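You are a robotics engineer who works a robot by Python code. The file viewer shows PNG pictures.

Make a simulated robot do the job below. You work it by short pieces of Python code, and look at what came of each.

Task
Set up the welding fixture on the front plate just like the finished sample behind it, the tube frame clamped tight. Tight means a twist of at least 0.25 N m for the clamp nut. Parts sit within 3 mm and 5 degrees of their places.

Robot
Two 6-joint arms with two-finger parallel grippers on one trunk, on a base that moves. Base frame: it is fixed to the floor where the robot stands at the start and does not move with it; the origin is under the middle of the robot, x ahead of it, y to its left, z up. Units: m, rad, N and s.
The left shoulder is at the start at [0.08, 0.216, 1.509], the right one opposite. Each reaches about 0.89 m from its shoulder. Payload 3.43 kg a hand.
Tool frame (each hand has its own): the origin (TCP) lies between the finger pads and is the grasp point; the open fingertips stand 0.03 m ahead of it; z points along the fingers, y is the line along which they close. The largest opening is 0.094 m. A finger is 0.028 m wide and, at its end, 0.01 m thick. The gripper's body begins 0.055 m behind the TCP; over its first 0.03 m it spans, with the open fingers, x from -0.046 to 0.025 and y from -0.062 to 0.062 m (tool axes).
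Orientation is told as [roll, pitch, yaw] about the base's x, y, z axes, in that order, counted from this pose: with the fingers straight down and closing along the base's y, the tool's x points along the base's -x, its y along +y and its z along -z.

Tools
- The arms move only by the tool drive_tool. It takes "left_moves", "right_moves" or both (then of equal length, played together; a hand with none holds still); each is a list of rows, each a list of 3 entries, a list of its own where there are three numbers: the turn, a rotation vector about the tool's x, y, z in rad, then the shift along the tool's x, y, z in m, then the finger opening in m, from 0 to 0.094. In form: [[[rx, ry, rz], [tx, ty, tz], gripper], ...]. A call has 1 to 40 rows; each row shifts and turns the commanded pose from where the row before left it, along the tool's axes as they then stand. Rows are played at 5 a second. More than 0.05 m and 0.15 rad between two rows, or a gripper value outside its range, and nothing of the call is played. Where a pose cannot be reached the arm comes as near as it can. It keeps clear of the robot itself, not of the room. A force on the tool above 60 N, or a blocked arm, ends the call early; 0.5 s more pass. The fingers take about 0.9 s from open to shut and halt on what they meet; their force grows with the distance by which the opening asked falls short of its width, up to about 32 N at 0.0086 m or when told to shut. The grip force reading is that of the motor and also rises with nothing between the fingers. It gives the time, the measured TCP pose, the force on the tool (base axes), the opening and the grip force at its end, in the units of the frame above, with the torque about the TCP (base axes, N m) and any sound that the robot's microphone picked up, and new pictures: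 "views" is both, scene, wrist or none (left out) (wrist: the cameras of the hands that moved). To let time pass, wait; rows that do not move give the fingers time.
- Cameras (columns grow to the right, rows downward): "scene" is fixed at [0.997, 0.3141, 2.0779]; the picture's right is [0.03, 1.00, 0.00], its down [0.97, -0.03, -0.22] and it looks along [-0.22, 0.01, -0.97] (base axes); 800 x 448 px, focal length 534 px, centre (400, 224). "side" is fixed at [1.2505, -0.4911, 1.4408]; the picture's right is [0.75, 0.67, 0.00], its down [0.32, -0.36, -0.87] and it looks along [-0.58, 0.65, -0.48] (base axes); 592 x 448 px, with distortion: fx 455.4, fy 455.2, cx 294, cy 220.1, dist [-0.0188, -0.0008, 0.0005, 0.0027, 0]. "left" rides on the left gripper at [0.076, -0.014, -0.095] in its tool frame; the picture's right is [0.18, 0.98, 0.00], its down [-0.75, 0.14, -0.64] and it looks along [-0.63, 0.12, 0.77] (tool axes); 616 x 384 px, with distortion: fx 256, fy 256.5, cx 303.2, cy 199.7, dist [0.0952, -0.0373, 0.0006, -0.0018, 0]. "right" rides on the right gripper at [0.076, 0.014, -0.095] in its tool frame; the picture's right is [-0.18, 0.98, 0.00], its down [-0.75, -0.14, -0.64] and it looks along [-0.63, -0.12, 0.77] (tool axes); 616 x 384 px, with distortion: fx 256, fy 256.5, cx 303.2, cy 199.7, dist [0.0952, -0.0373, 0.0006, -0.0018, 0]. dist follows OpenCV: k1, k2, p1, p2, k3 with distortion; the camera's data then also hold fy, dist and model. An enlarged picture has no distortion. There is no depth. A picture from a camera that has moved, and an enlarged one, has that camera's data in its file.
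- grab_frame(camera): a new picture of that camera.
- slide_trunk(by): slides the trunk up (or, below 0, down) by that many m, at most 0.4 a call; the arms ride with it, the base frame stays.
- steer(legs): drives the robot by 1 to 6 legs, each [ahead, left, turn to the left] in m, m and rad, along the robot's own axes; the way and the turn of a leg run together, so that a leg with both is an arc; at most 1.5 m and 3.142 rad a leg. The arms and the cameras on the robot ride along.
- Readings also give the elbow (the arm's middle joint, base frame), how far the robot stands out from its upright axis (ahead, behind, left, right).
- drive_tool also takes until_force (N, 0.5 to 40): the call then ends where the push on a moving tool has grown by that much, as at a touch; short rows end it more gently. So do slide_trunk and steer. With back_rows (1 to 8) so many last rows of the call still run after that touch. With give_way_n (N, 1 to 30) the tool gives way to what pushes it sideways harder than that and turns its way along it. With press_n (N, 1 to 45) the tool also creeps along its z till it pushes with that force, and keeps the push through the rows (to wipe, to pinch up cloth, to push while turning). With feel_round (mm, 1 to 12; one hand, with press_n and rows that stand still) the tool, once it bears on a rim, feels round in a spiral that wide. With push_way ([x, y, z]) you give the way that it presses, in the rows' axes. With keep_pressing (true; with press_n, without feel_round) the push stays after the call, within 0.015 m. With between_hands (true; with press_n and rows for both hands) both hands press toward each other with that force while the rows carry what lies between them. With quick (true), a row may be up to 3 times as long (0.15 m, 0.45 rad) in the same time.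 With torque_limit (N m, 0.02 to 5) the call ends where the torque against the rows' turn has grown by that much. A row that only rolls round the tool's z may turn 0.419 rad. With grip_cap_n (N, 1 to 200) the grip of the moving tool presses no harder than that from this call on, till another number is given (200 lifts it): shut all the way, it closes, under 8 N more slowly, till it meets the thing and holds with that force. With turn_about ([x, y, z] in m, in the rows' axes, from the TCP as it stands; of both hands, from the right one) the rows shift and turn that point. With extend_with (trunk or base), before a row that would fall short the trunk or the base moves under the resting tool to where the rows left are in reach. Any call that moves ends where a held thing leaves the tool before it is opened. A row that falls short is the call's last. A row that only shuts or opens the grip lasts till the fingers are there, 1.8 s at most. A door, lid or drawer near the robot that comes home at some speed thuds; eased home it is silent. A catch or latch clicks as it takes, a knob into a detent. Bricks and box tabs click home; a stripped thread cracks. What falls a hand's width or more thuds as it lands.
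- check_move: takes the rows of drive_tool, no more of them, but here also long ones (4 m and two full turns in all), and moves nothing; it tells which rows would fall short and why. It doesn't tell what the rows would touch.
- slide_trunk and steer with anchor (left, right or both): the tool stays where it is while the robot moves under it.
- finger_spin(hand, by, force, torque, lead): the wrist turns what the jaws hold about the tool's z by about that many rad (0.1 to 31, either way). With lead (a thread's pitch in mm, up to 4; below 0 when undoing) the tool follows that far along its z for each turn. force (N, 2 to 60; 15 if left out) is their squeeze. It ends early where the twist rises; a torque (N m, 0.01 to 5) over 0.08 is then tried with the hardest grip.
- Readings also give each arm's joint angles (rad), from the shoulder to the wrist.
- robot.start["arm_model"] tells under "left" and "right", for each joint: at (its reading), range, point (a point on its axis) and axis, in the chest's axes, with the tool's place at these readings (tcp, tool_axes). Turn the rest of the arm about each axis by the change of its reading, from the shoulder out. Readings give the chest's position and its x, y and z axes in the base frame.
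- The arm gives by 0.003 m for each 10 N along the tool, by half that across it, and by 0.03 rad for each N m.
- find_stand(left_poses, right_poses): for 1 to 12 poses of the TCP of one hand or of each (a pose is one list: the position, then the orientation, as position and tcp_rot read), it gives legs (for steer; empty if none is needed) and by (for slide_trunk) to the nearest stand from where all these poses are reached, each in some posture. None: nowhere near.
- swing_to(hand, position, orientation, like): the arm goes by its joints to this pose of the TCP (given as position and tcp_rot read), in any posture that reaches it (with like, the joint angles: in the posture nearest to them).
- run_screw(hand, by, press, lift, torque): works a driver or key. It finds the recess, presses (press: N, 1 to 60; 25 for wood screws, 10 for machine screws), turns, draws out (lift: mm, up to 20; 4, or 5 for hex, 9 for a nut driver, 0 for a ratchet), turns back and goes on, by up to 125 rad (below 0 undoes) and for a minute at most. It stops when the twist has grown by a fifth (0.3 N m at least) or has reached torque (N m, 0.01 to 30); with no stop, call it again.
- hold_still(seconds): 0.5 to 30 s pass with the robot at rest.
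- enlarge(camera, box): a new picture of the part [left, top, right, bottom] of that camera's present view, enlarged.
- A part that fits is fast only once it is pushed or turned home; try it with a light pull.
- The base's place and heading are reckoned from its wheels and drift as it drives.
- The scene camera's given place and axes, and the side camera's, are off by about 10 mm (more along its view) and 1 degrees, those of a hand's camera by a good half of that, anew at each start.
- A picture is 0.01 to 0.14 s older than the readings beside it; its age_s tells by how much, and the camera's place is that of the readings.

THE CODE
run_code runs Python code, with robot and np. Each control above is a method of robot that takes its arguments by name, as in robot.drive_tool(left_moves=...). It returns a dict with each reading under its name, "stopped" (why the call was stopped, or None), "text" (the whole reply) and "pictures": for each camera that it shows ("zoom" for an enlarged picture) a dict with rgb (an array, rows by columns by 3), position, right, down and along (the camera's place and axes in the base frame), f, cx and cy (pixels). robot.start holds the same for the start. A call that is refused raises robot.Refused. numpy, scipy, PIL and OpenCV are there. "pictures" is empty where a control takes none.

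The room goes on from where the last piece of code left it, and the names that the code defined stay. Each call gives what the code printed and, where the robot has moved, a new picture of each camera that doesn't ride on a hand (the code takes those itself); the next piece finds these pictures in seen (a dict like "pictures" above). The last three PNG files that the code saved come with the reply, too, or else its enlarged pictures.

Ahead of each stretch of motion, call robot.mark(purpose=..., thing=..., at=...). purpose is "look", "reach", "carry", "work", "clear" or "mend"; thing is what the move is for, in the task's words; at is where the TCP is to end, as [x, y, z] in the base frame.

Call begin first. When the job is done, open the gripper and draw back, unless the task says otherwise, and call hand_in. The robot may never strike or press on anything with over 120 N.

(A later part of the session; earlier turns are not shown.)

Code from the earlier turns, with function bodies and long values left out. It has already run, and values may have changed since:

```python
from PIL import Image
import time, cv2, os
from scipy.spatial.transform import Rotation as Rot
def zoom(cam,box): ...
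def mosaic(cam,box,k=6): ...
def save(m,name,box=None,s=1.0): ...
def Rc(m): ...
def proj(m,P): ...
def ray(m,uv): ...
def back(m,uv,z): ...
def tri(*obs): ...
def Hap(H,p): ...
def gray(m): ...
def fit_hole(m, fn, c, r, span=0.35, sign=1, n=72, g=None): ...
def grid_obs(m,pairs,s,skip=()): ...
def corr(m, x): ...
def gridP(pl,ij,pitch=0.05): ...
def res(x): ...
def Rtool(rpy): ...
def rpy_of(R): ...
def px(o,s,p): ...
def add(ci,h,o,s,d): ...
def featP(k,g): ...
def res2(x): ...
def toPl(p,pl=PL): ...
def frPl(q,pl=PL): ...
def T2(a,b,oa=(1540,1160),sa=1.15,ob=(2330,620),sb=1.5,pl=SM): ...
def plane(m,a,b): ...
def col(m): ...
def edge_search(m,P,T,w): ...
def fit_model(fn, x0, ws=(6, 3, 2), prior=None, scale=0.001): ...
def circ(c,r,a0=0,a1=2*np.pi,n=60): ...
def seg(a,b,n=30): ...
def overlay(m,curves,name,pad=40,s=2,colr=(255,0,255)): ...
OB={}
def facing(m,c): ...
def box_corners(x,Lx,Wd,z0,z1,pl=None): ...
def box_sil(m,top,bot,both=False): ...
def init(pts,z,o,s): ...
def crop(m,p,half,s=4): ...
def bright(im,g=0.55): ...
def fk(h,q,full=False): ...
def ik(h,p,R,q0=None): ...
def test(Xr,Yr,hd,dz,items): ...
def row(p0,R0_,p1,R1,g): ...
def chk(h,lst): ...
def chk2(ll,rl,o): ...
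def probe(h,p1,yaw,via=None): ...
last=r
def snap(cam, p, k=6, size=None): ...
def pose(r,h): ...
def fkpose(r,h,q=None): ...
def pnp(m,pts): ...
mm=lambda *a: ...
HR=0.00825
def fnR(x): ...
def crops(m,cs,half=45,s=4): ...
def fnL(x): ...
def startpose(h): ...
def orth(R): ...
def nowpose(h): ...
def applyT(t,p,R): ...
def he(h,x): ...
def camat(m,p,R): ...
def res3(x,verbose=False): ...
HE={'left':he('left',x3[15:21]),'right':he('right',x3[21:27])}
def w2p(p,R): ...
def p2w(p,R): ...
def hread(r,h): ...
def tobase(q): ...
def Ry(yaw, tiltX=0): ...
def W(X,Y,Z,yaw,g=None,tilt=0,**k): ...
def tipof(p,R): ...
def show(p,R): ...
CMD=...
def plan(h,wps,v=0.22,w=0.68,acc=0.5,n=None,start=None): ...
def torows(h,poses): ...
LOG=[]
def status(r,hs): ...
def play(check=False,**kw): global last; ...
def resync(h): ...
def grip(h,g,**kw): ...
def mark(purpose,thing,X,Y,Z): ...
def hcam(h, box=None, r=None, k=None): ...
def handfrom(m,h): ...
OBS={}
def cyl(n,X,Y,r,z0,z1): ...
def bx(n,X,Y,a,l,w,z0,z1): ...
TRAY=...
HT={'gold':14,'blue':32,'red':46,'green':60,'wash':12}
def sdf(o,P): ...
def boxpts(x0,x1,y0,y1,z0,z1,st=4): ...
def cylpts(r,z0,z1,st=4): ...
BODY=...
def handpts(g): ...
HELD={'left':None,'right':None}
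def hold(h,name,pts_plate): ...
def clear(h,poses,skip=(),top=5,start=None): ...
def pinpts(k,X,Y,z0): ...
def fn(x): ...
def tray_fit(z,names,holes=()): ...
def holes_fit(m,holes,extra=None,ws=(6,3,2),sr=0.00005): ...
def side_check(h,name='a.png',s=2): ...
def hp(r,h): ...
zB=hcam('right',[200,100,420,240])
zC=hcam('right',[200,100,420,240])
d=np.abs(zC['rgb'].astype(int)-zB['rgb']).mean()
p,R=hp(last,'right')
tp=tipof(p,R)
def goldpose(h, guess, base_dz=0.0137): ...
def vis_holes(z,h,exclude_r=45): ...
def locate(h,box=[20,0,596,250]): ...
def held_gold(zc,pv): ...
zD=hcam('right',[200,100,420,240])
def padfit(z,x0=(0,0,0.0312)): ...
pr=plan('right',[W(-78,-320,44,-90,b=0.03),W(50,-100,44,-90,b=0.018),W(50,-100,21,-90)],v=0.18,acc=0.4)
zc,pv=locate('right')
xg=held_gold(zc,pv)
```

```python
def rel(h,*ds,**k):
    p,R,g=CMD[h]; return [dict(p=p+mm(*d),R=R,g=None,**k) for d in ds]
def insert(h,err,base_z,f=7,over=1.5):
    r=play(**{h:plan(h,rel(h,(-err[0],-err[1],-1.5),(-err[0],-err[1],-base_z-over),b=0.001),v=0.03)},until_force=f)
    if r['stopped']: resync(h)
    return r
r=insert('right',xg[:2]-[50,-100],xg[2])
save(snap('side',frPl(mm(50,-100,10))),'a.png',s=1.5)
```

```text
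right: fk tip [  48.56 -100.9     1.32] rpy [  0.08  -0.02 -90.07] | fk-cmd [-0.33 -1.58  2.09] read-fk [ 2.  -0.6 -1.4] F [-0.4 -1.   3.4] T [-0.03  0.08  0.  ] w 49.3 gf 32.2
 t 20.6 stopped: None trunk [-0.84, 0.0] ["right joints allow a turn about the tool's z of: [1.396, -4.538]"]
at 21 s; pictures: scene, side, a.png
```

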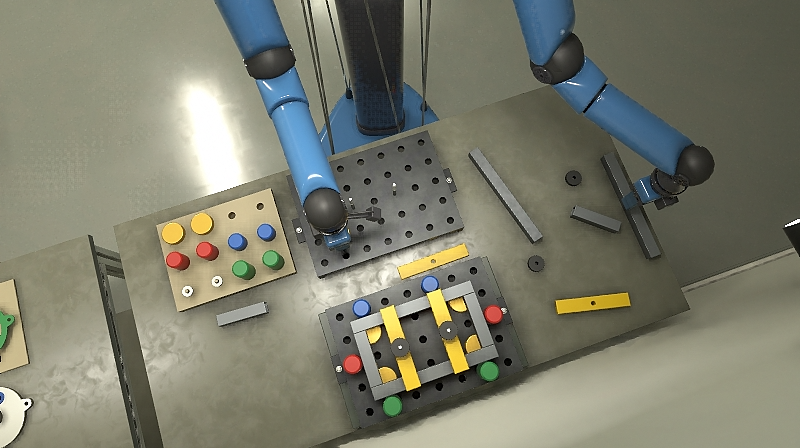

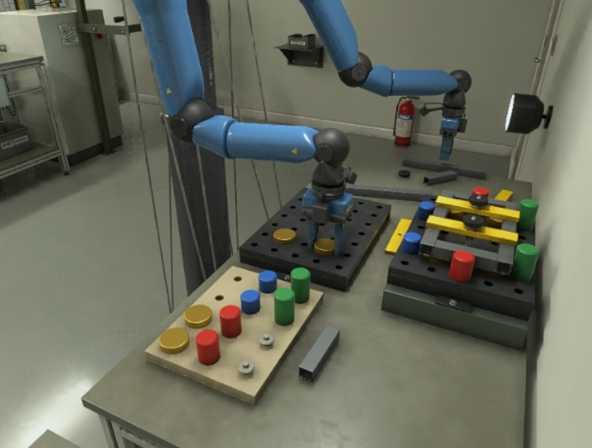

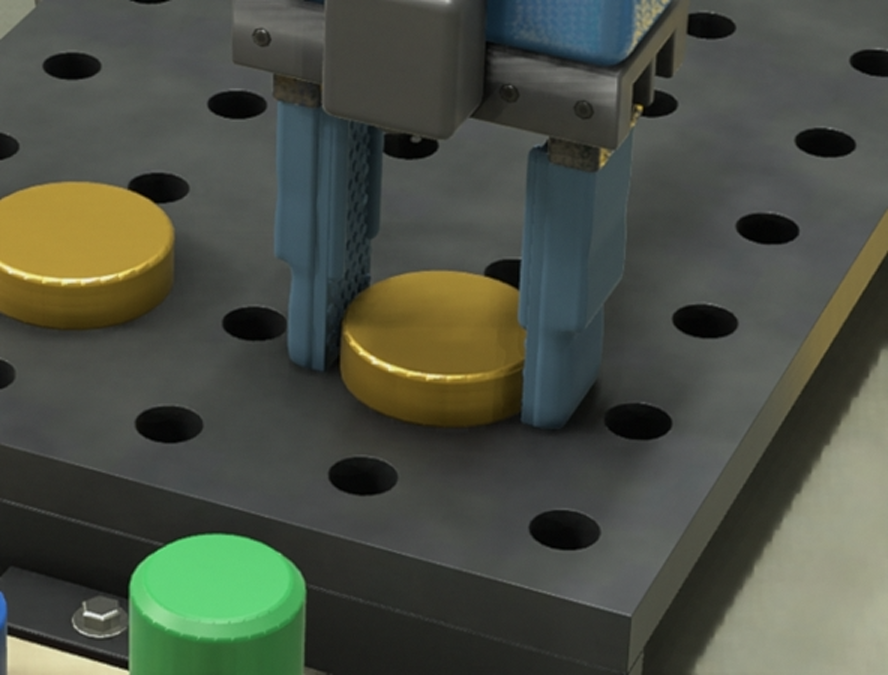

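```python
SH=19
def release(h,name,g,obs):
    r=grip(h,g); HELD[h]=None; OBS[name]=obs; return r
def here(h,Z,**k):
    p,R,g=CMD[h]; t=tipof(p,R); return dict(p=p+mm(0,0,Z-t[2]),R=R,g=k.pop('g',None),**k)
def go(h,wps,minc=3,skip=(),**k):
    pk={a:k.pop(a) for a in('v','acc','w') if a in k}
    pr=plan(h,wps,**pk); c=clear(h,pr,skip=skip)
    assert c>minc,'too close'
    r=play(**{h:pr},**k); assert not r['stopped'],r['stopped']
    return r
def tray_locate(names,holes=()):
    z=hcam('right',[60,0,556,260]); zc,x,e=tray_fit(z,names,holes); p,R=handfrom(zc,'right')
    d=(p-hp(last,'right')[0])*1000; print(' vis',show(p,R),'vis-fk',np.round(d,2)); return p,R,d
def take(k,Z,yaw=-90,d=None):
    X,Y=TRAY[k]; resync('right')
    if d is not None and np.abs(d).max()<1.5: CMD['right'][0]=CMD['right'][0]+d/1000
    z0=tipof(*CMD['right'][:2])[2]
    r=play(right=plan('right',[W(X,Y,z0-4,yaw,b=0.003),W(X,Y,Z,yaw)],v=0.07)); assert not r['stopped']
    r=grip('right',0); assert r['right_grasp_force']>25
    hold('right',k,pinpts(k,X,Y,-18))
mark('clear','second gold rest pad',50,-100,30)
release('right','gold2',59,('c',50,-100,25,0,14)); resync('right')
mark('reach','third gold rest pad',-80,-391,-17)
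go('right',[here('right',52,b=0.03),W(-20,-255,52,-90,b=0.06),W(-80,-391,45,-90,b=0.022),W(-80,-391,4,-90)],minc=0.5,skip=['plate'])
p,R,d=tray_locate(['gold3','gold4','red1'],['gold2'])
save(hcam('right',[100,0,516,260]),'a.png',s=1.5)
```

```text
right: fk tip [  50.96 -100.21    2.34] rpy [  0.05  -0.01 -90.07] | fk-cmd [ 2.08 -0.9   3.12] read-fk [ 0.  -1.3 -2.5] F [ 0.  -0.3  0.4] T [-0.01 -0.03  0.01] w 59.1 gf 0.0
 t 21.8 stopped: None trunk [-0.84, 0.0] ["right joints allow a turn about the tool's z of: [1.396, -4.538]"]
 clear: [(3.5, 'hand', 'gold2', 'row1'), (9.2, 'hand', 'gold3', 'row12'), (9.3, 'hand', 'red1', 'row12'), (15.1, 'hand', 'green1', 'row6'), (22.0, 'hand', 'tray', 'row12')]
 right: fk tip [ -81.89 -390.01    1.67] rpy [ -0.08   0.07 -89.96] | fk-cmd [-1.85  0.95 -2.33] read-fk [ 0.9 -2.1 -1.1] F [ 0.4  0.8 -0.2] T [0.02 0.02 0.01] w 59.2 gf 0.1
 t 24.7 stopped: None trunk [-0.84, 0.0] ["right joints allow a turn about the tool's z of: [2.269, -3.665]"]
 vis tip [ -81.56 -390.88    1.77] rpy [ -0.08   0.07 -89.96] vis-fk [ 0.33 -0.87  0.09]
at 25 s; pictures: scene, side, a.png
```

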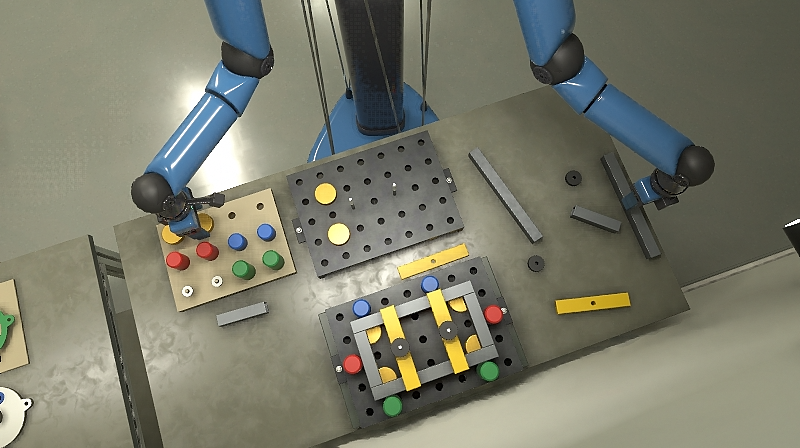

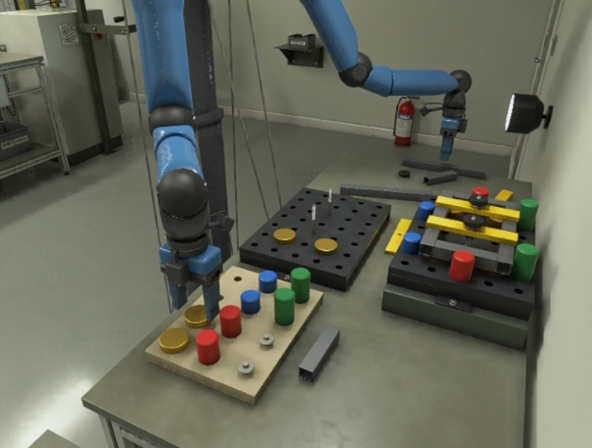

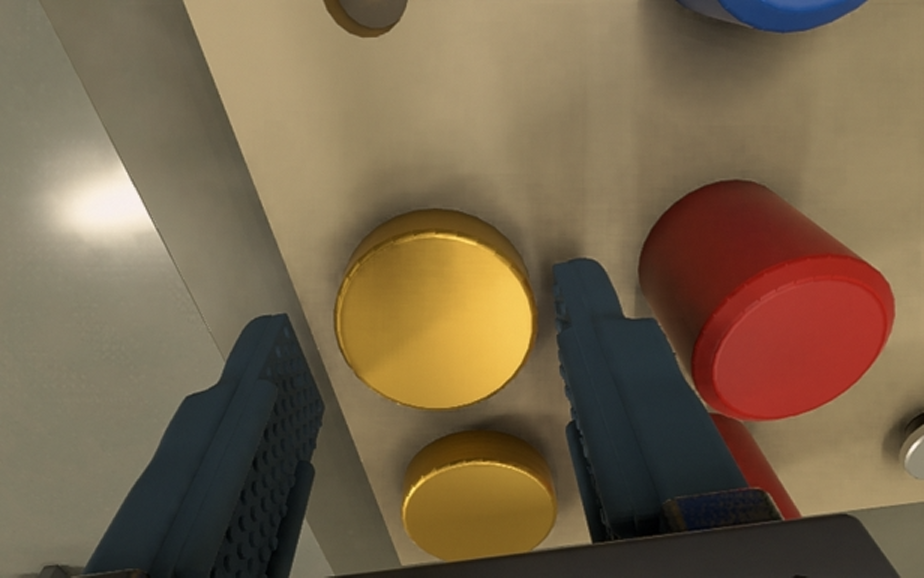

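```python
take('gold3',-17,d=d)
mark('carry','third gold rest pad',-50,100,1)
go('right',[here('right',8,v=0.06,b=0),here('right',46,b=0.025),W(-72,-100,46,-90,b=0.08),W(-58,50,46,-90,b=0.02),W(-50,100,46,-90,b=0.016),W(-50,100,24,-90)],skip=[('held','tray'),('held','table'),('hand','tray')],v=0.19,acc=0.4,minc=1.5)
print(padfit(hcam('right',[200,100,420,240]))[0]*1000)
zc,pv=locate('right'); xg=held_gold(zc,pv)
```

```text
right: fk tip [ -79.65 -390.06  -16.24] rpy [  0.     0.   -89.96] | fk-cmd [0.35 0.94 0.76] read-fk [ 0.2 -2.3 -2.7] F [ 0.3 -1.7  1.1] T [-0.    0.02 -0.04] w 59.1 gf 0.1
 t 25.6 stopped: None trunk [-0.84, 0.0] ["right joints allow a turn about the tool's z of: [2.269, -3.665]"]
 right: fk tip [ -80.49 -390.4   -15.76] rpy [ -0.01  -0.17 -90.02] | fk-cmd [-0.48  0.68  1.24] read-fk [ 0.6 -1.8 -3.1] F [-0.1 -0.5  0.2] T [-0.   -0.01 -0.01] w 48.9 gf 32.0
 t 26.7 stopped: None trunk [-0.84, 0.0] ["right joints allow a turn about the tool's z of: [2.269, -3.665]"]
 clear: [(2.7, 'held', 'plate', 'row19'), (10.7, 'held', 'gold1', 'row12'), (12.0, 'hand', 'stud2', 'row17'), (12.1, 'hand', 'red1', 'row1'), (17.4, 'held', 'gold4', 'row1')]
 right: fk tip [-49.84 100.    23.59] rpy [ -0.04  -0.04 -90.07] | fk-cmd [ 0.18  0.02 -0.41] read-fk [ 0.7 -1.2 -2.3] F [-0.1  0.2 -2.6] T [ 0.03 -0.03  0.02] w 48.9 gf 32.0
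 t 30.9 stopped: None trunk [-0.84, 0.0] ["right joints allow a turn about the tool's z of: [0.698, -5.236]"]
[-0.7362 -0.2326 31.9882]
 vis 5 holes tip [-49.73  99.91  22.61] rpy [ -0.04  -0.04 -90.07] vis-fk [ 0.1  -0.09 -0.98]
 pad base [-49.5722  99.4403  21.8097] 0.29680110740268595
at 31 s; pictures: scene, side, a.png
```

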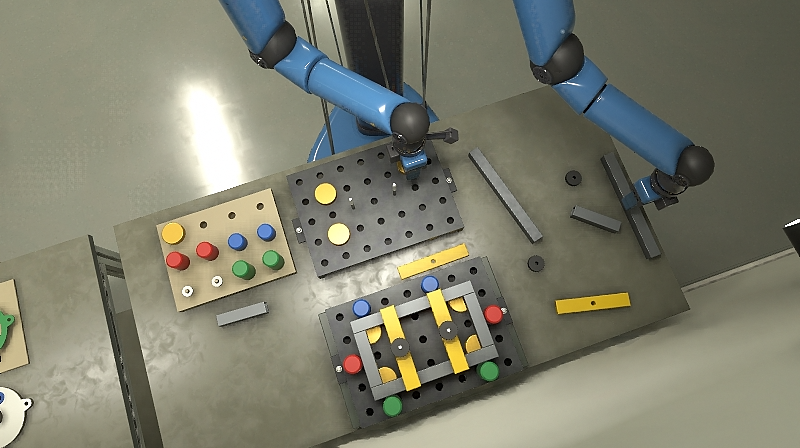

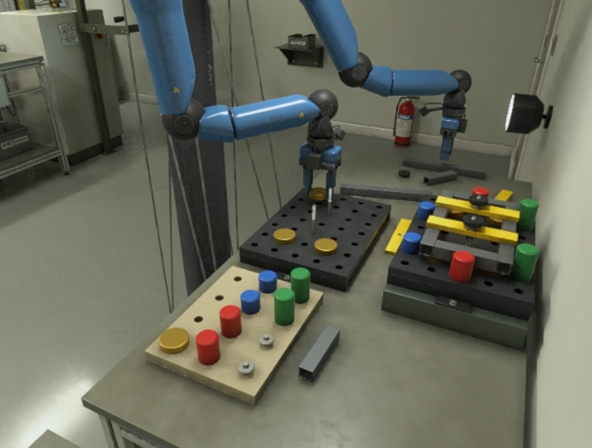

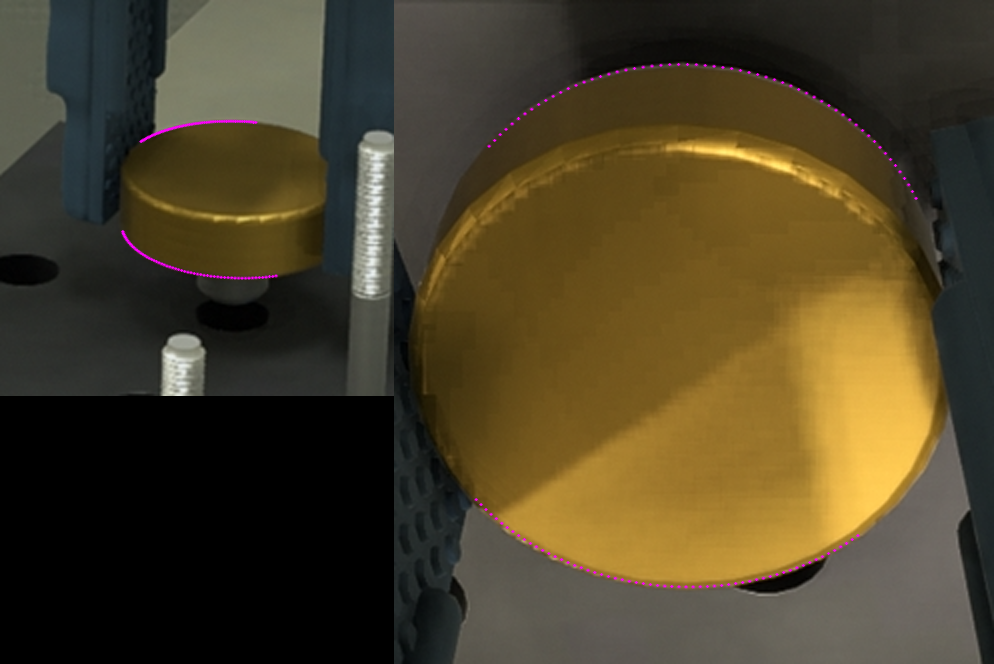

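```python
r=insert('right',xg[:2]-[-50,100],xg[2])
assert tipof(*hp(last,'right'))[2]<4
mark('clear','third gold rest pad',-50,100,30)
release('right','gold3',59,('c',-50,100,25,0,14)); resync('right')
mark('reach','fourth gold rest pad',-80,-459,-17)
go('right',[here('right',36,b=0.018),W(-66,55,36,-90,b=0.03),W(-80,-459,36,-90,b=0.022),W(-80,-459,5,-90)],minc=0.5,skip=['plate'])
p,R,d=tray_locate(['gold4','red2'],['gold3'])
save(hcam('right',[100,0,516,260]),'a.png',s=1.5)
```

```text
right: fk tip [-48.99 100.41   2.37] rpy [  0.08  -0.1  -90.08] | fk-cmd [ 1.4  -0.09  1.68] read-fk [-0.5  0.1 -2. ] F [-0.6 -0.1  2.2] T [ 0.01  0.09 -0.02] w 48.9 gf 32.0
 t 32.2 stopped: None trunk [-0.84, 0.0] ["right joints allow a turn about the tool's z of: [0.698, -5.236]"]
 right: fk tip [-49.22 100.85   1.88] rpy [ -0.05  -0.06 -89.96] | fk-cmd [1.23 0.32 1.19] read-fk [ 0.2 -0.1 -1.6] F [-0.  -0.7 -0.4] T [-0.01  0.02  0.03] w 59.4 gf 0.1
 t 33.4 stopped: None trunk [-0.84, 0.0] ["right joints allow a turn about the tool's z of: [0.698, -5.236]"]
 clear: [(3.7, 'hand', 'gold3', 'row1'), (10.0, 'hand', 'red2', 'row17'), (10.1, 'hand', 'gold4', 'row17'), (11.4, 'hand', 'stud2', 'row3'), (12.0, 'hand', 'red1', 'row14')]
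 right: fk tip [ -81.93 -457.93    4.44] rpy [ -0.1   -0.08 -89.96] | fk-cmd [-1.88  1.11 -0.56] read-fk [ 0.3 -1.8 -1.8] F [0.2 0.3 0.5] T [-0.    0.03 -0.01] w 59.5 gf 0.2
 t 37.3 stopped: None trunk [-0.84, 0.0] ["right joints allow a turn about the tool's z of: [2.269, -3.491]"]
 vis tip [ -81.28 -458.66    3.8 ] rpy [ -0.1   -0.08 -89.96] vis-fk [ 0.65 -0.73 -0.64]
at 37 s; pictures: scene, side, a.png
```

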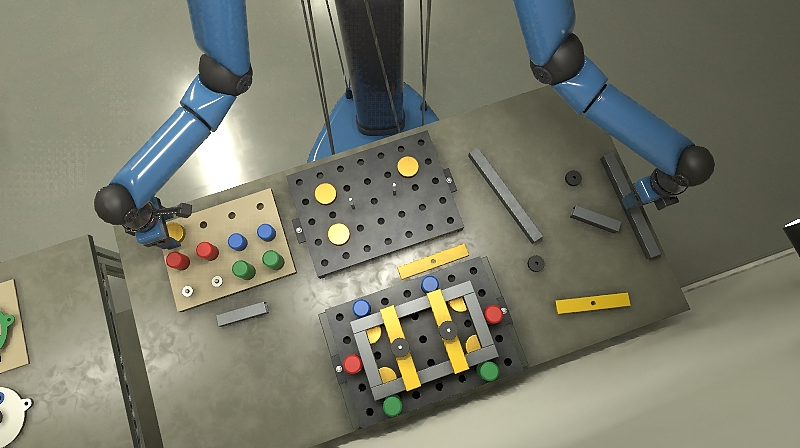

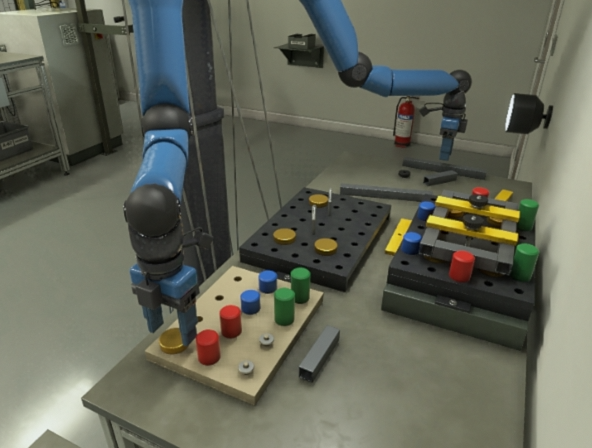

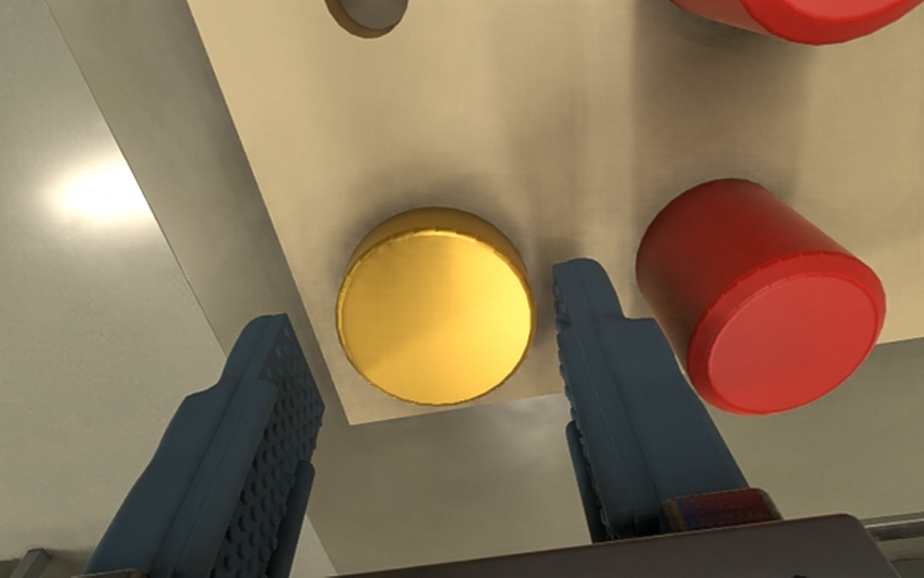

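```python
take('gold4',-17.2,d=d)
mark('carry','fourth gold rest pad',50,100,1)
go('right',[here('right',8,v=0.06,b=0),here('right',54,b=0.025),W(-10,-255,56,-90,b=0.08),W(64,-90,48,-90,b=0.06),W(60,50,46,-90,b=0.02),W(50,100,46,-90,b=0.016),W(50,100,22,-90)],skip=[('held','tray'),('held','table'),('hand','tray'),('held','plate')],v=0.19,acc=0.4,minc=5)
print(padfit(hcam('right',[200,100,420,240]))[0]*1000)
zc,pv=locate('right'); xg=held_gold(zc,pv)
```

```text
right: fk tip [ -81.52 -459.59  -16.41] rpy [  0.02  -0.02 -89.96] | fk-cmd [-1.53 -0.57  0.79] read-fk [ 1.7 -0.  -1.2] F [-0.5 -1.1  2.5] T [0.01 0.08 0.03] w 59.4 gf 0.0
 t 38.3 stopped: None trunk [-0.84, 0.0] ["right joints allow a turn about the tool's z of: [2.269, -3.491]"]
 right: fk tip [ -81.35 -459.73  -16.17] rpy [ -0.03   0.03 -90.07] | fk-cmd [-1.34 -0.75  1.03] read-fk [ 1.7  0.2 -1.5] F [-0.7  0.2  4. ] T [ 0.01  0.02 -0.03] w 49.2 gf 31.8
 t 39.4 stopped: None trunk [-0.84, 0.0] ["right joints allow a turn about the tool's z of: [2.269, -3.491]"]
 clear: [(12.0, 'hand', 'red2', 'row1'), (12.9, 'hand', 'stud2', 'row20'), (13.2, 'held', 'gold2', 'row16'), (13.9, 'hand', 'green1', 'row11'), (17.1, 'hand', 'stud1', 'row16')]
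 right: fk tip [50.1  96.94 24.07] rpy [ -0.07  -0.03 -90.02] | fk-cmd [ 0.14 -3.04  2.07] read-fk [ 0.9  0.8 -2.5] F [ 0.5 -0.7 -2.5] T [-0.01 -0.03  0.  ] w 49.2 gf 31.6
 t 44.3 stopped: None trunk [-0.84, 0.0] ["right joints allow a turn about the tool's z of: [0.873, -5.061]"]
[ 0.72    0.086  30.1869]
 vis 4 holes tip [50.67 98.31 22.27] rpy [ -0.07  -0.03 -90.01] vis-fk [ 0.57  1.37 -1.8 ]
 pad base [50.6933 98.8555 21.6851] 0.3310591826386481
at 44 s; pictures: scene, side, a.png
```

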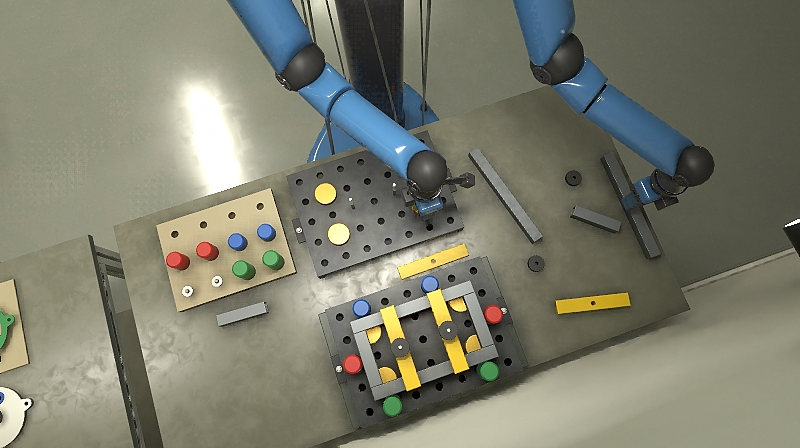

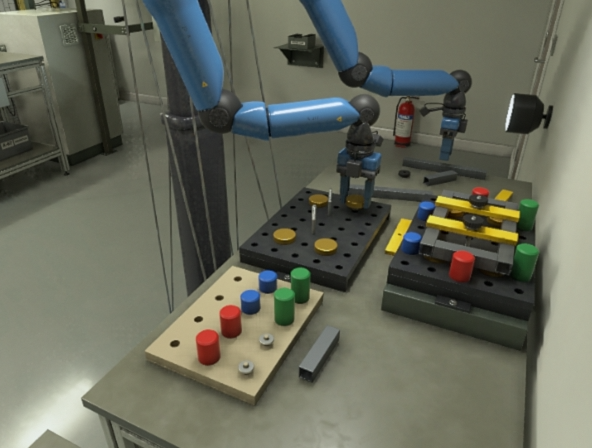

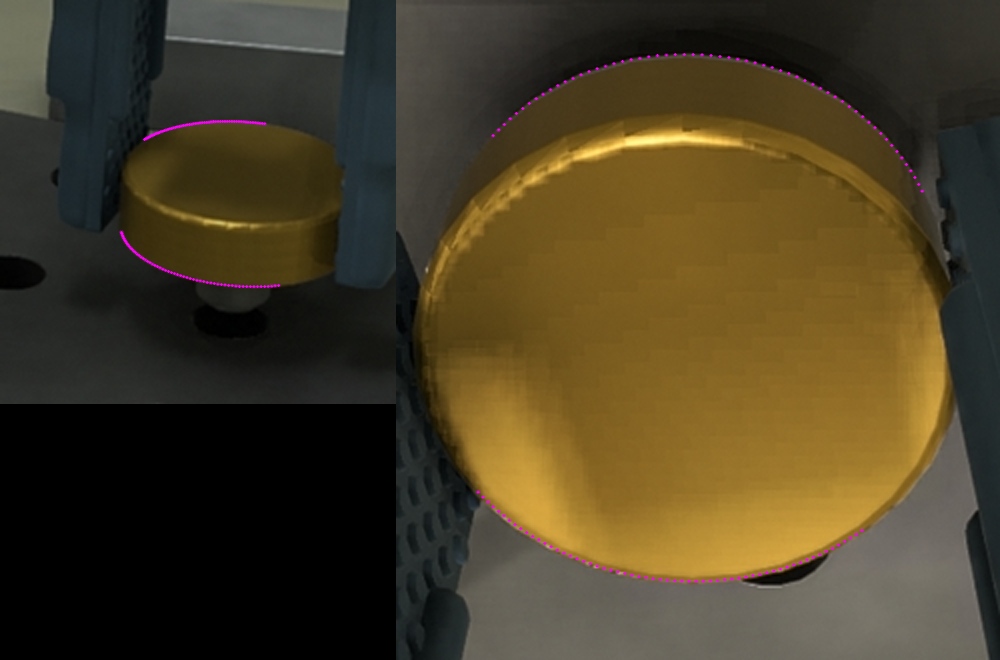

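```python
r=insert('right',xg[:2]-[50,100],xg[2],over=1.0)
assert tipof(*hp(last,'right'))[2]<4
mark('clear','fourth gold rest pad',50,100,30)
release('right','gold4',59,('c',50,100,25,0,14)); resync('right')
mark('reach','first blue stop',-10,-255,-13)
go('right',[here('right',40,b=0.02),W(64,50,42,-90,b=0.03),W(60,-60,48,-75,b=0.05),W(-10,-255,54,-25,46,b=0.024),W(-10,-255,22,-25)],minc=0.5,skip=['plate'])
def tray_fit(z,names,holes=()):
    ex=[circ(frPl(OB[k][:3]),0.015) for k in names if not k.startswith('wash')]
    for k in names:
        if k.startswith('wash'): c=frPl(OB[k][:3]); a=facing(z,c); ex.append(circ(c,0.0119,a+1.6,a+4.7))
    ex+=[circ(frPl(mm(*TRAY[k],-18)),HR) for k in holes]
    zc,x,e=holes_fit(z,[],ex)
    im=cv2.resize(z['rgb'],None,fx=2,fy=2)
    for P,T in ex:
        for u in (proj(zc,P)+0.5)*2: cv2.circle(im,(int(u[0]),int(u[1])),1,(255,0,255),-1)
    Image.fromarray(im).save('a.png')
    return zc,x,e
p,R,d=tray_locate(['blue1','blue2'],['gold1','gold2'])
```

```text
right: fk tip [ 49.87 100.88   1.78] rpy [ -0.04  -0.04 -89.96] | fk-cmd [ 0.58 -0.24  2.46] read-fk [ 1.4 -1.4 -1. ] F [-1.  -0.3  1.6] T [-0.07  0.26  0.02] w 49.1 gf 31.7
 t 45.5 stopped: None trunk [-0.84, 0.0] ["right joints allow a turn about the tool's z of: [0.873, -5.061]"]
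 right: fk tip [ 50.62 101.3    2.01] rpy [ -0.    -0.02 -89.96] | fk-cmd [1.32 0.17 2.7 ] read-fk [ 1.2 -1.6 -1.2] F [-0.1 -0.5  0.7] T [ 0.01 -0.02  0.  ] w 59.3 gf 0.0
 t 46.7 stopped: None trunk [-0.84, 0.0] ["right joints allow a turn about the tool's z of: [0.873, -5.061]"]
 clear: [(3.9, 'hand', 'gold4', 'row1'), (7.0, 'hand', 'stud1', 'row6'), (9.2, 'hand', 'blue1', 'row14'), (10.2, 'hand', 'stud2', 'row3'), (15.2, 'hand', 'blue2', 'row14')]
 right: fk tip [ -10.78 -254.44   19.26] rpy [ -0.13   0.   -25.06] | fk-cmd [-0.75  0.62 -2.74] read-fk [ 1.4 -3.1 -1.7] F [0.3 0.5 0.5] T [ 0.   -0.03 -0.01] w 46.1 gf 0.0
 t 49.9 stopped: None trunk [-0.84, 0.0] ["right joints allow a turn about the tool's z of: [2.967, -2.967]"]
 vis tip [  -9.51 -255.54   17.66] rpy [ -0.13   0.   -25.05] vis-fk [ 1.27 -1.1  -1.6 ]
at 50 s; pictures: scene, side, a.png
```

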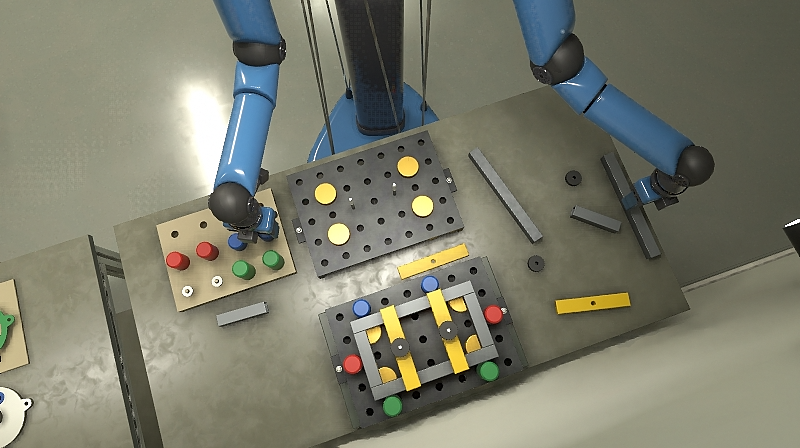

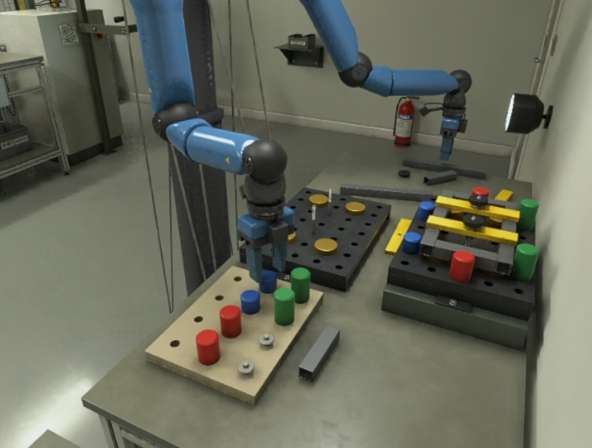

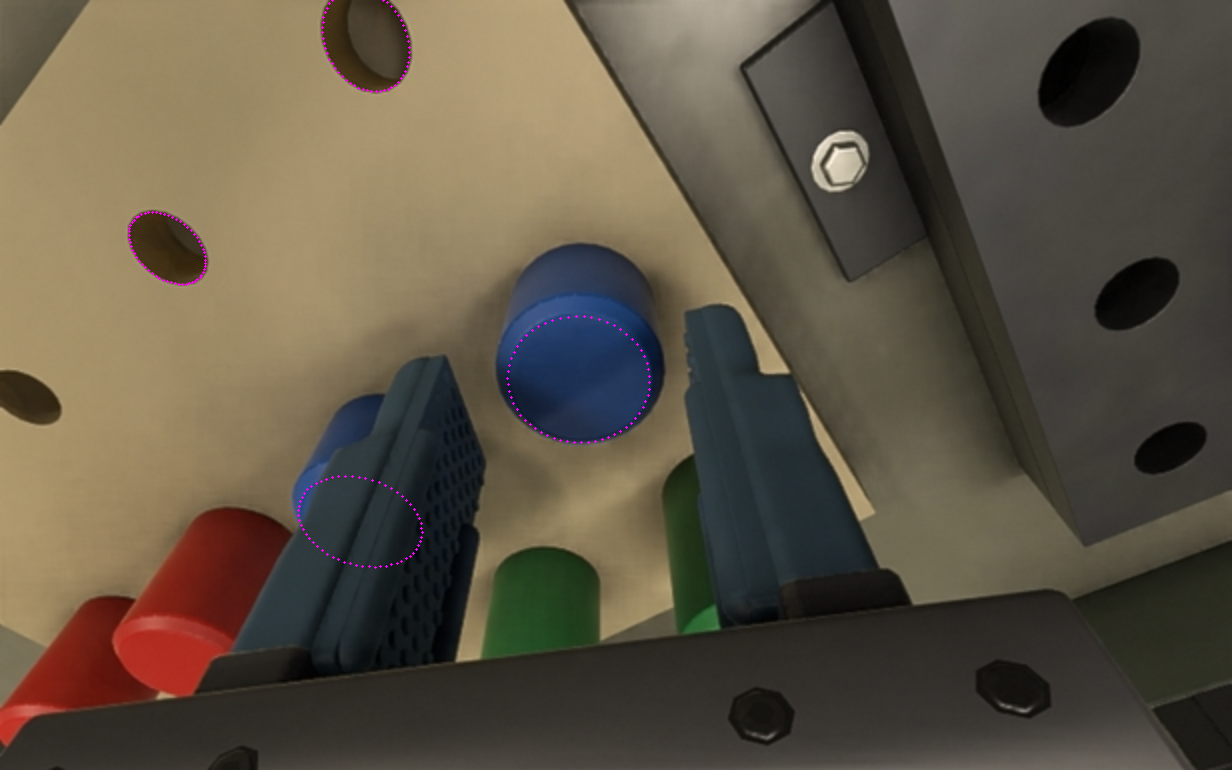

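```python
for r_ in LOG: print(r_['clock'],r_['chest position'],r_['chest axes'][2],r_['chest axes'][0][1],r_['robot x, y, heading'],r_['right_joint angles'][0],np.round((hread(r_,'right')[0]-hp(r_,'right')[0])*1000,1))
```

```text
6.9 [0.3025, 0.2792, 1.5074] [0.0002, 0.0002, 1.0] 0.0369 [0.3031, 0.2816, 0.037] 0.272 [ 1.  -0.3 -0.4]
7.9 [0.3026, 0.279, 1.5074] [0.0003, 0.0, 1.0] 0.0369 [0.3031, 0.2816, 0.037] 0.276 [ 0.3 -0.4 -1. ]
8.7 [0.3028, 0.2792, 1.5074] [0.0004, 0.0001, 1.0] 0.037 [0.3031, 0.2816, 0.037] 0.276 [ 0.  -0.2 -0.9]
11.2 [0.3025, 0.279, 1.5074] [0.0002, 0.0, 1.0] 0.0369 [0.3031, 0.2816, 0.037] -0.302 [-0.2 -0.6 -0. ]
13.2 [0.3023, 0.2794, 1.5074] [0.0001, 0.0003, 1.0] 0.0369 [0.3031, 0.2816, 0.037] 0.461 [-0.7 -0.  -1.1]
14.0 [0.3023, 0.2792, 1.5075] [0.0, 0.0002, 1.0] 0.0369 [0.3031, 0.2816, 0.037] 0.461 [ 0.3 -2.1 -0.9]
15.3 [0.3022, 0.2791, 1.5074] [0.0, 0.0001, 1.0] 0.0369 [0.3031, 0.2816, 0.037] 0.461 [ 0.3 -1.9 -1.1]
16.6 [0.3028, 0.2788, 1.5074] [0.0004, -0.0001, 1.0] 0.0369 [0.3031, 0.2816, 0.037] 0.459 [-0.  -1.  -0.9]
19.2 [0.3026, 0.2787, 1.5074] [0.0002, -0.0002, 1.0] 0.0369 [0.3031, 0.2816, 0.037] -0.284 [-0.2 -0.5  0.3]
20.6 [0.3007, 0.2783, 1.5078] [-0.0003, 0.0001, 1.0] 0.0369 [0.3031, 0.2816, 0.037] -0.286 [ 2.  -0.6 -1.4]
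21.8 [0.3024, 0.2794, 1.5083] [0.0002, 0.0001, 1.0] 0.0369 [0.3031, 0.2816, 0.037] -0.286 [ 0.  -1.3 -2.5]
24.7 [0.3023, 0.2796, 1.5083] [0.0001, 0.0003, 1.0] 0.0369 [0.3031, 0.2816, 0.037] 0.604 [ 0.9 -2.1 -1.1]
25.6 [0.3023, 0.2792, 1.5084] [0.0001, 0.0, 1.0] 0.0369 [0.3031, 0.2816, 0.037] 0.599 [ 0.2 -2.3 -2.7]
26.7 [0.3022, 0.2793, 1.5083] [0.0001, 0.0001, 1.0] 0.0369 [0.3031, 0.2816, 0.037] 0.6 [ 0.6 -1.8 -3.1]
30.9 [0.3025, 0.2789, 1.5083] [0.0002, -0.0002, 1.0] 0.0369 [0.3031, 0.2816, 0.037] -0.916 [ 0.7 -1.2 -2.3]
32.2 [0.3021, 0.2791, 1.5084] [0.0, 0.0, 1.0] 0.0369 [0.3031, 0.2816, 0.037] -0.916 [-0.5  0.1 -2. ]
33.4 [0.3024, 0.2795, 1.5083] [0.0002, 0.0002, 1.0] 0.0369 [0.3031, 0.2816, 0.037] -0.916 [ 0.2 -0.1 -1.6]
37.3 [0.3022, 0.2797, 1.5083] [0.0001, 0.0003, 1.0] 0.0369 [0.3031, 0.2816, 0.037] 0.709 [ 0.3 -1.8 -1.8]
38.3 [0.3005, 0.2784, 1.5083] [-0.0003, 0.0003, 1.0] 0.0369 [0.3031, 0.2816, 0.037] 0.707 [ 1.7 -0.  -1.2]
39.4 [0.3007, 0.2784, 1.5082] [-0.0001, 0.0003, 1.0] 0.0369 [0.3031, 0.2816, 0.037] 0.707 [ 1.7  0.2 -1.5]
44.3 [0.3029, 0.2779, 1.5092] [0.0005, 0.0, 1.0] 0.0369 [0.3031, 0.2816, 0.037] -0.768 [ 0.9  0.8 -2.5]
45.5 [0.3015, 0.28, 1.5084] [0.0, 0.0, 1.0] 0.0369 [0.3031, 0.2816, 0.037] -0.771 [ 1.4 -1.4 -1. ]
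46.7 [0.3018, 0.2803, 1.5083] [0.0002, 0.0002, 1.0] 0.0369 [0.3031, 0.2816, 0.037] -0.771 [ 1.2 -1.6 -1.2]
49.9 [0.3017, 0.2802, 1.5083] [0.0002, 0.0002, 1.0] 0.0369 [0.3031, 0.2816, 0.037] 0.175 [ 1.4 -3.1 -1.7]
at 50 s; pictures: none, as the robot has not moved
```

```python
CH=[np.array([0.3023,0.2794,1.5074]),Rot.from_euler('z',0.0369).as_matrix()]
def fkpose(r,h):
    P,R=fk(h,np.array(r[h+'_joint angles'])); dz=r['trunk travel left (down, up)'][1]
    c=CH[0].copy()
    if abs(r['chest position'][2]-1.508)>0.004: c[2]=r['chest position'][2]-0.0006
    return c+CH[1]@P,CH[1]@R
OFF={'right':mm(-0.35,0.65,1.4),'left':mm(-0.35,0.65,1.3)}
p,R,d=tray_locate(['blue1'],['gold1','gold2'])
def take(k,Z,yaw=-90,d=None):
    X,Y=TRAY[k]; resync('right')
    if d is not None and np.abs(d).max()<2.5: CMD['right'][0]=CMD['right'][0]+d/1000
    z0=tipof(*CMD['right'][:2])[2]
    r=play(right=plan('right',[W(X,Y,z0-4,yaw,b=0.003),W(X,Y,Z,yaw)],v=0.07)); assert not r['stopped']
    r=grip('right',0); assert r['right_grasp_force']>25
    hold('right',k,pinpts(k,X,Y,-18))
take('blue1',-12,-25,d=d)
SKP=[('held','tray'),('held','table'),('hand','tray'),('held','plate')]
mark('carry','first blue stop',-100,-100,6)
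go('right',[here('right',10,v=0.06,b=0),here('right',48,b=0.025),W(-95,-150,48,-25,b=0.03),W(-100,-100,48,-25,b=0.016),W(-100,-100,27,-25)],skip=SKP,v=0.19,acc=0.4,minc=5)
zc,pv=locate('right')
def held_pin(k,zc,pv,dz,h='right'):
    # base centre and lean of a held stop, from the hand and side cameras
    H=HT[k[:-1]]/1000; tp=tipof(*pv); zs=snap('side',frPl(tp/1000)); z2=hcam(h,[190,90,430,280]); z2=camat(z2,zc['position'],Rc(zc))
    yaw=np.degrees(rpy_of(pv[1])[2])
    def fn(x):
        c=frPl(x[:3]); t=c+[0,0,H]; aD=facing(zs,c); aH=facing(z2,c)
        o=[(z2,*circ(t,0.015)),(z2,*circ(c,0.0184,aH-0.8,aH+0.8))]
        if abs(yaw+90)<20: o+=[(zs,*circ(c,0.0184,aD-1.4,aD+0.3)),(zs,*circ(t,0.015,aD+3.0,aD+6.2))]
        return o
    x,e,n=fit_model(fn,tp/1000-[0,0,dz/1000],ws=(10,5,2),prior=lambda x:np.repeat((x[2]-(tp[2]-dz)/1000)/0.001*0.3,20)); print(' pin base',x*1000,e,'from tip',x*1000-tp)
    cs=[circ(frPl(x[:3]),0.0184)[0],circ(frPl(x[:3])+[0,0,H],0.015)[0],circ(frPl([x[0],x[1],0]),HR)[0]]
    a=overlay(zs,cs,None,s=2,pad=60); b=overlay(z2,[P for m,P,T in fn(x) if m is z2],None,s=2)
    Hh=max(a.shape[0],b.shape[0]); Image.fromarray(bright(np.hstack([np.pad(i,((0,Hh-i.shape[0]),(0,0),(0,0))) for i in(a,b)]),0.75)).save('a.png')
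    return x*1000
xg=held_pin('blue1',zc,pv,6)
```

```text
vis tip [  -9.65 -255.74   17.45] rpy [ -0.12  -0.01 -25.06] vis-fk [ 0.18 -0.08 -0.84]
 right: fk tip [ -11.22 -254.59  -10.53] rpy [  0.4   -0.   -25.14] | fk-cmd [-1.31  0.23  1.47] read-fk [-0.5 -0.2 -0.5] F [-0.2 -0.7 -0.1] T [-0.01 -0.03  0.  ] w 46.1 gf 0.0
 t 50.9 stopped: None trunk [-0.84, 0.0] ["right joints allow a turn about the tool's z of: [2.967, -2.967]"]
 right: fk tip [ -10.94 -253.96  -10.53] rpy [  0.4   -0.   -25.14] | fk-cmd [-1.03  0.85  1.47] read-fk [-0.4 -0.6 -0.3] F [ 0.5  0.3 -0.5] T [ 0.01 -0.01 -0.02] w 35.2 gf 31.7
 t 51.9 stopped: None trunk [-0.84, 0.0] ["right joints allow a turn about the tool's z of: [2.967, -2.967]"]
 clear: [(7.9, 'held', 'gold1', 'row10'), (14.5, 'hand', 'gold1', 'row10'), (14.8, 'hand', 'blue2', 'row1'), (27.0, 'hand', 'plate', 'row10'), (29.5, 'hand', 'table', 'row1')]
 right: fk tip [-100.78  -99.78   28.03] rpy [  0.45  -0.03 -25.11] | fk-cmd [-0.89  0.01  1.02] read-fk [-0.5 -1.1 -1.3] F [ 0.3 -0.5 -1.1] T [ 0.    0.01 -0.02] w 35.2 gf 32.2
 t 54.3 stopped: None trunk [-0.84, 0.0] ["right joints allow a turn about the tool's z of: [2.443, -3.491]"]
 vis 5 holes tip [-101.99 -100.44   28.32] rpy [  0.45  -0.03 -25.11] vis-fk [-1.22 -0.66  0.29]
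 pin base [-100.7221 -101.083    22.4873] 0.18662095603883883 from tip [ 1.2714 -0.6417 -5.8313]
at 54 s; pictures: scene, side, a.png
```

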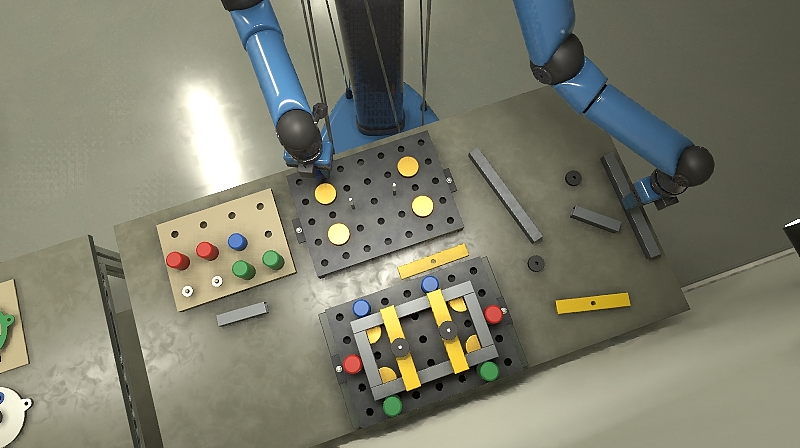

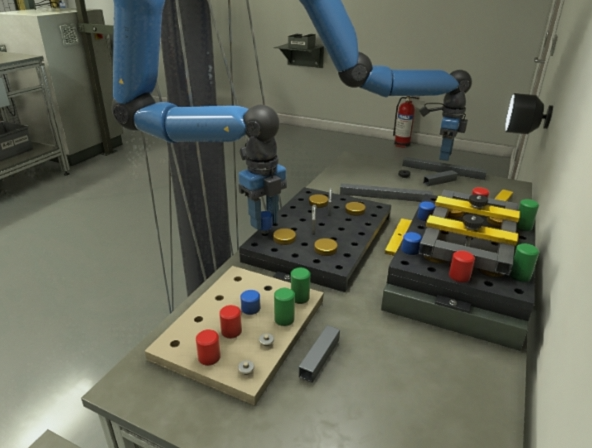

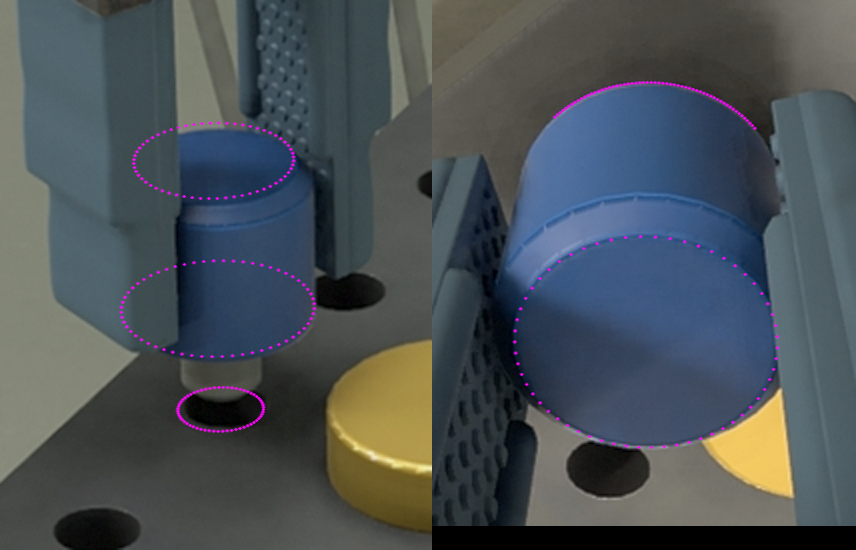

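```python
r=insert('right',xg[:2]-[-100,-100]+[0.2,0.2],21.9,over=1.2)
assert tipof(*hp(last,'right'))[2]<9
mark('clear','first blue stop',-100,-100,45)
release('right','blue1',46,('c',-100,-100,18.4,0,32)); resync('right')
mark('reach','second blue stop',-10,-323,-12)
go('right',[here('right',58,b=0.02),W(-10,-323,56,-25,46,b=0.024),W(-10,-323,24,-25)],minc=0.5,skip=['plate'])
p,R,d=tray_locate(['blue2'],['gold2','gold3','blue1'])
```

```text
right: fk tip [-101.09  -99.38    6.95] rpy [  0.25   0.12 -25.14] | fk-cmd [-1.61 -0.4   3.05] read-fk [ 1.8 -0.9  0.1] F [ 0.1  0.4 -2.2] T [-0.01  0.    0.01] w 35.2 gf 32.6
 t 56.0 stopped: stopped in row 5 (right hand): the force on the tool changed by as much as was asked; the commanded pose now lies on the row's line, as far along as the tool got trunk [-0.84, 0.0] ["right joints allow a turn about the tool's z of: [2.443, -3.491]", "stopped in row 5 (right hand): the force on the tool changed by as much as was asked; the commanded pose now lies on the row's line, as far along as the tool got"]
 right: fk tip [-100.85  -99.36    6.95] rpy [  0.27   0.07 -25.14] | fk-cmd [0.2  0.01 0.  ] read-fk [ 1.8 -0.8  0. ] F [ 0.1 -0.2  0.2] T [0.02 0.04 0.05] w 46.4 gf 0.1
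 t 56.8 stopped: None trunk [-0.84, 0.0] ["right joints allow a turn about the tool's z of: [2.443, -3.491]"]
 clear: [(4.4, 'hand', 'blue1', 'row1'), (7.4, 'hand', 'gold1', 'row1'), (11.0, 'hand', 'blue2', 'row10'), (12.9, 'hand', 'red1', 'row10'), (31.0, 'hand', 'green2', 'row9')]
 right: fk tip [  -8.72 -323.21   24.93] rpy [  0.09  -0.14 -25.08] | fk-cmd [ 1.19 -0.22  0.93] read-fk [-0.8 -0.3 -1.9] F [-0.2 -0.6 -0.7] T [-0.02  0.01 -0.01] w 46.4 gf 0.1
 t 59.3 stopped: None trunk [-0.84, 0.0] ["right joints allow a turn about the tool's z of: [3.142, -2.793]"]
 vis tip [  -9.37 -322.89   24.12] rpy [  0.09  -0.14 -25.08] vis-fk [-0.65  0.32 -0.81]
at 59 s; pictures: scene, side, a.png
```

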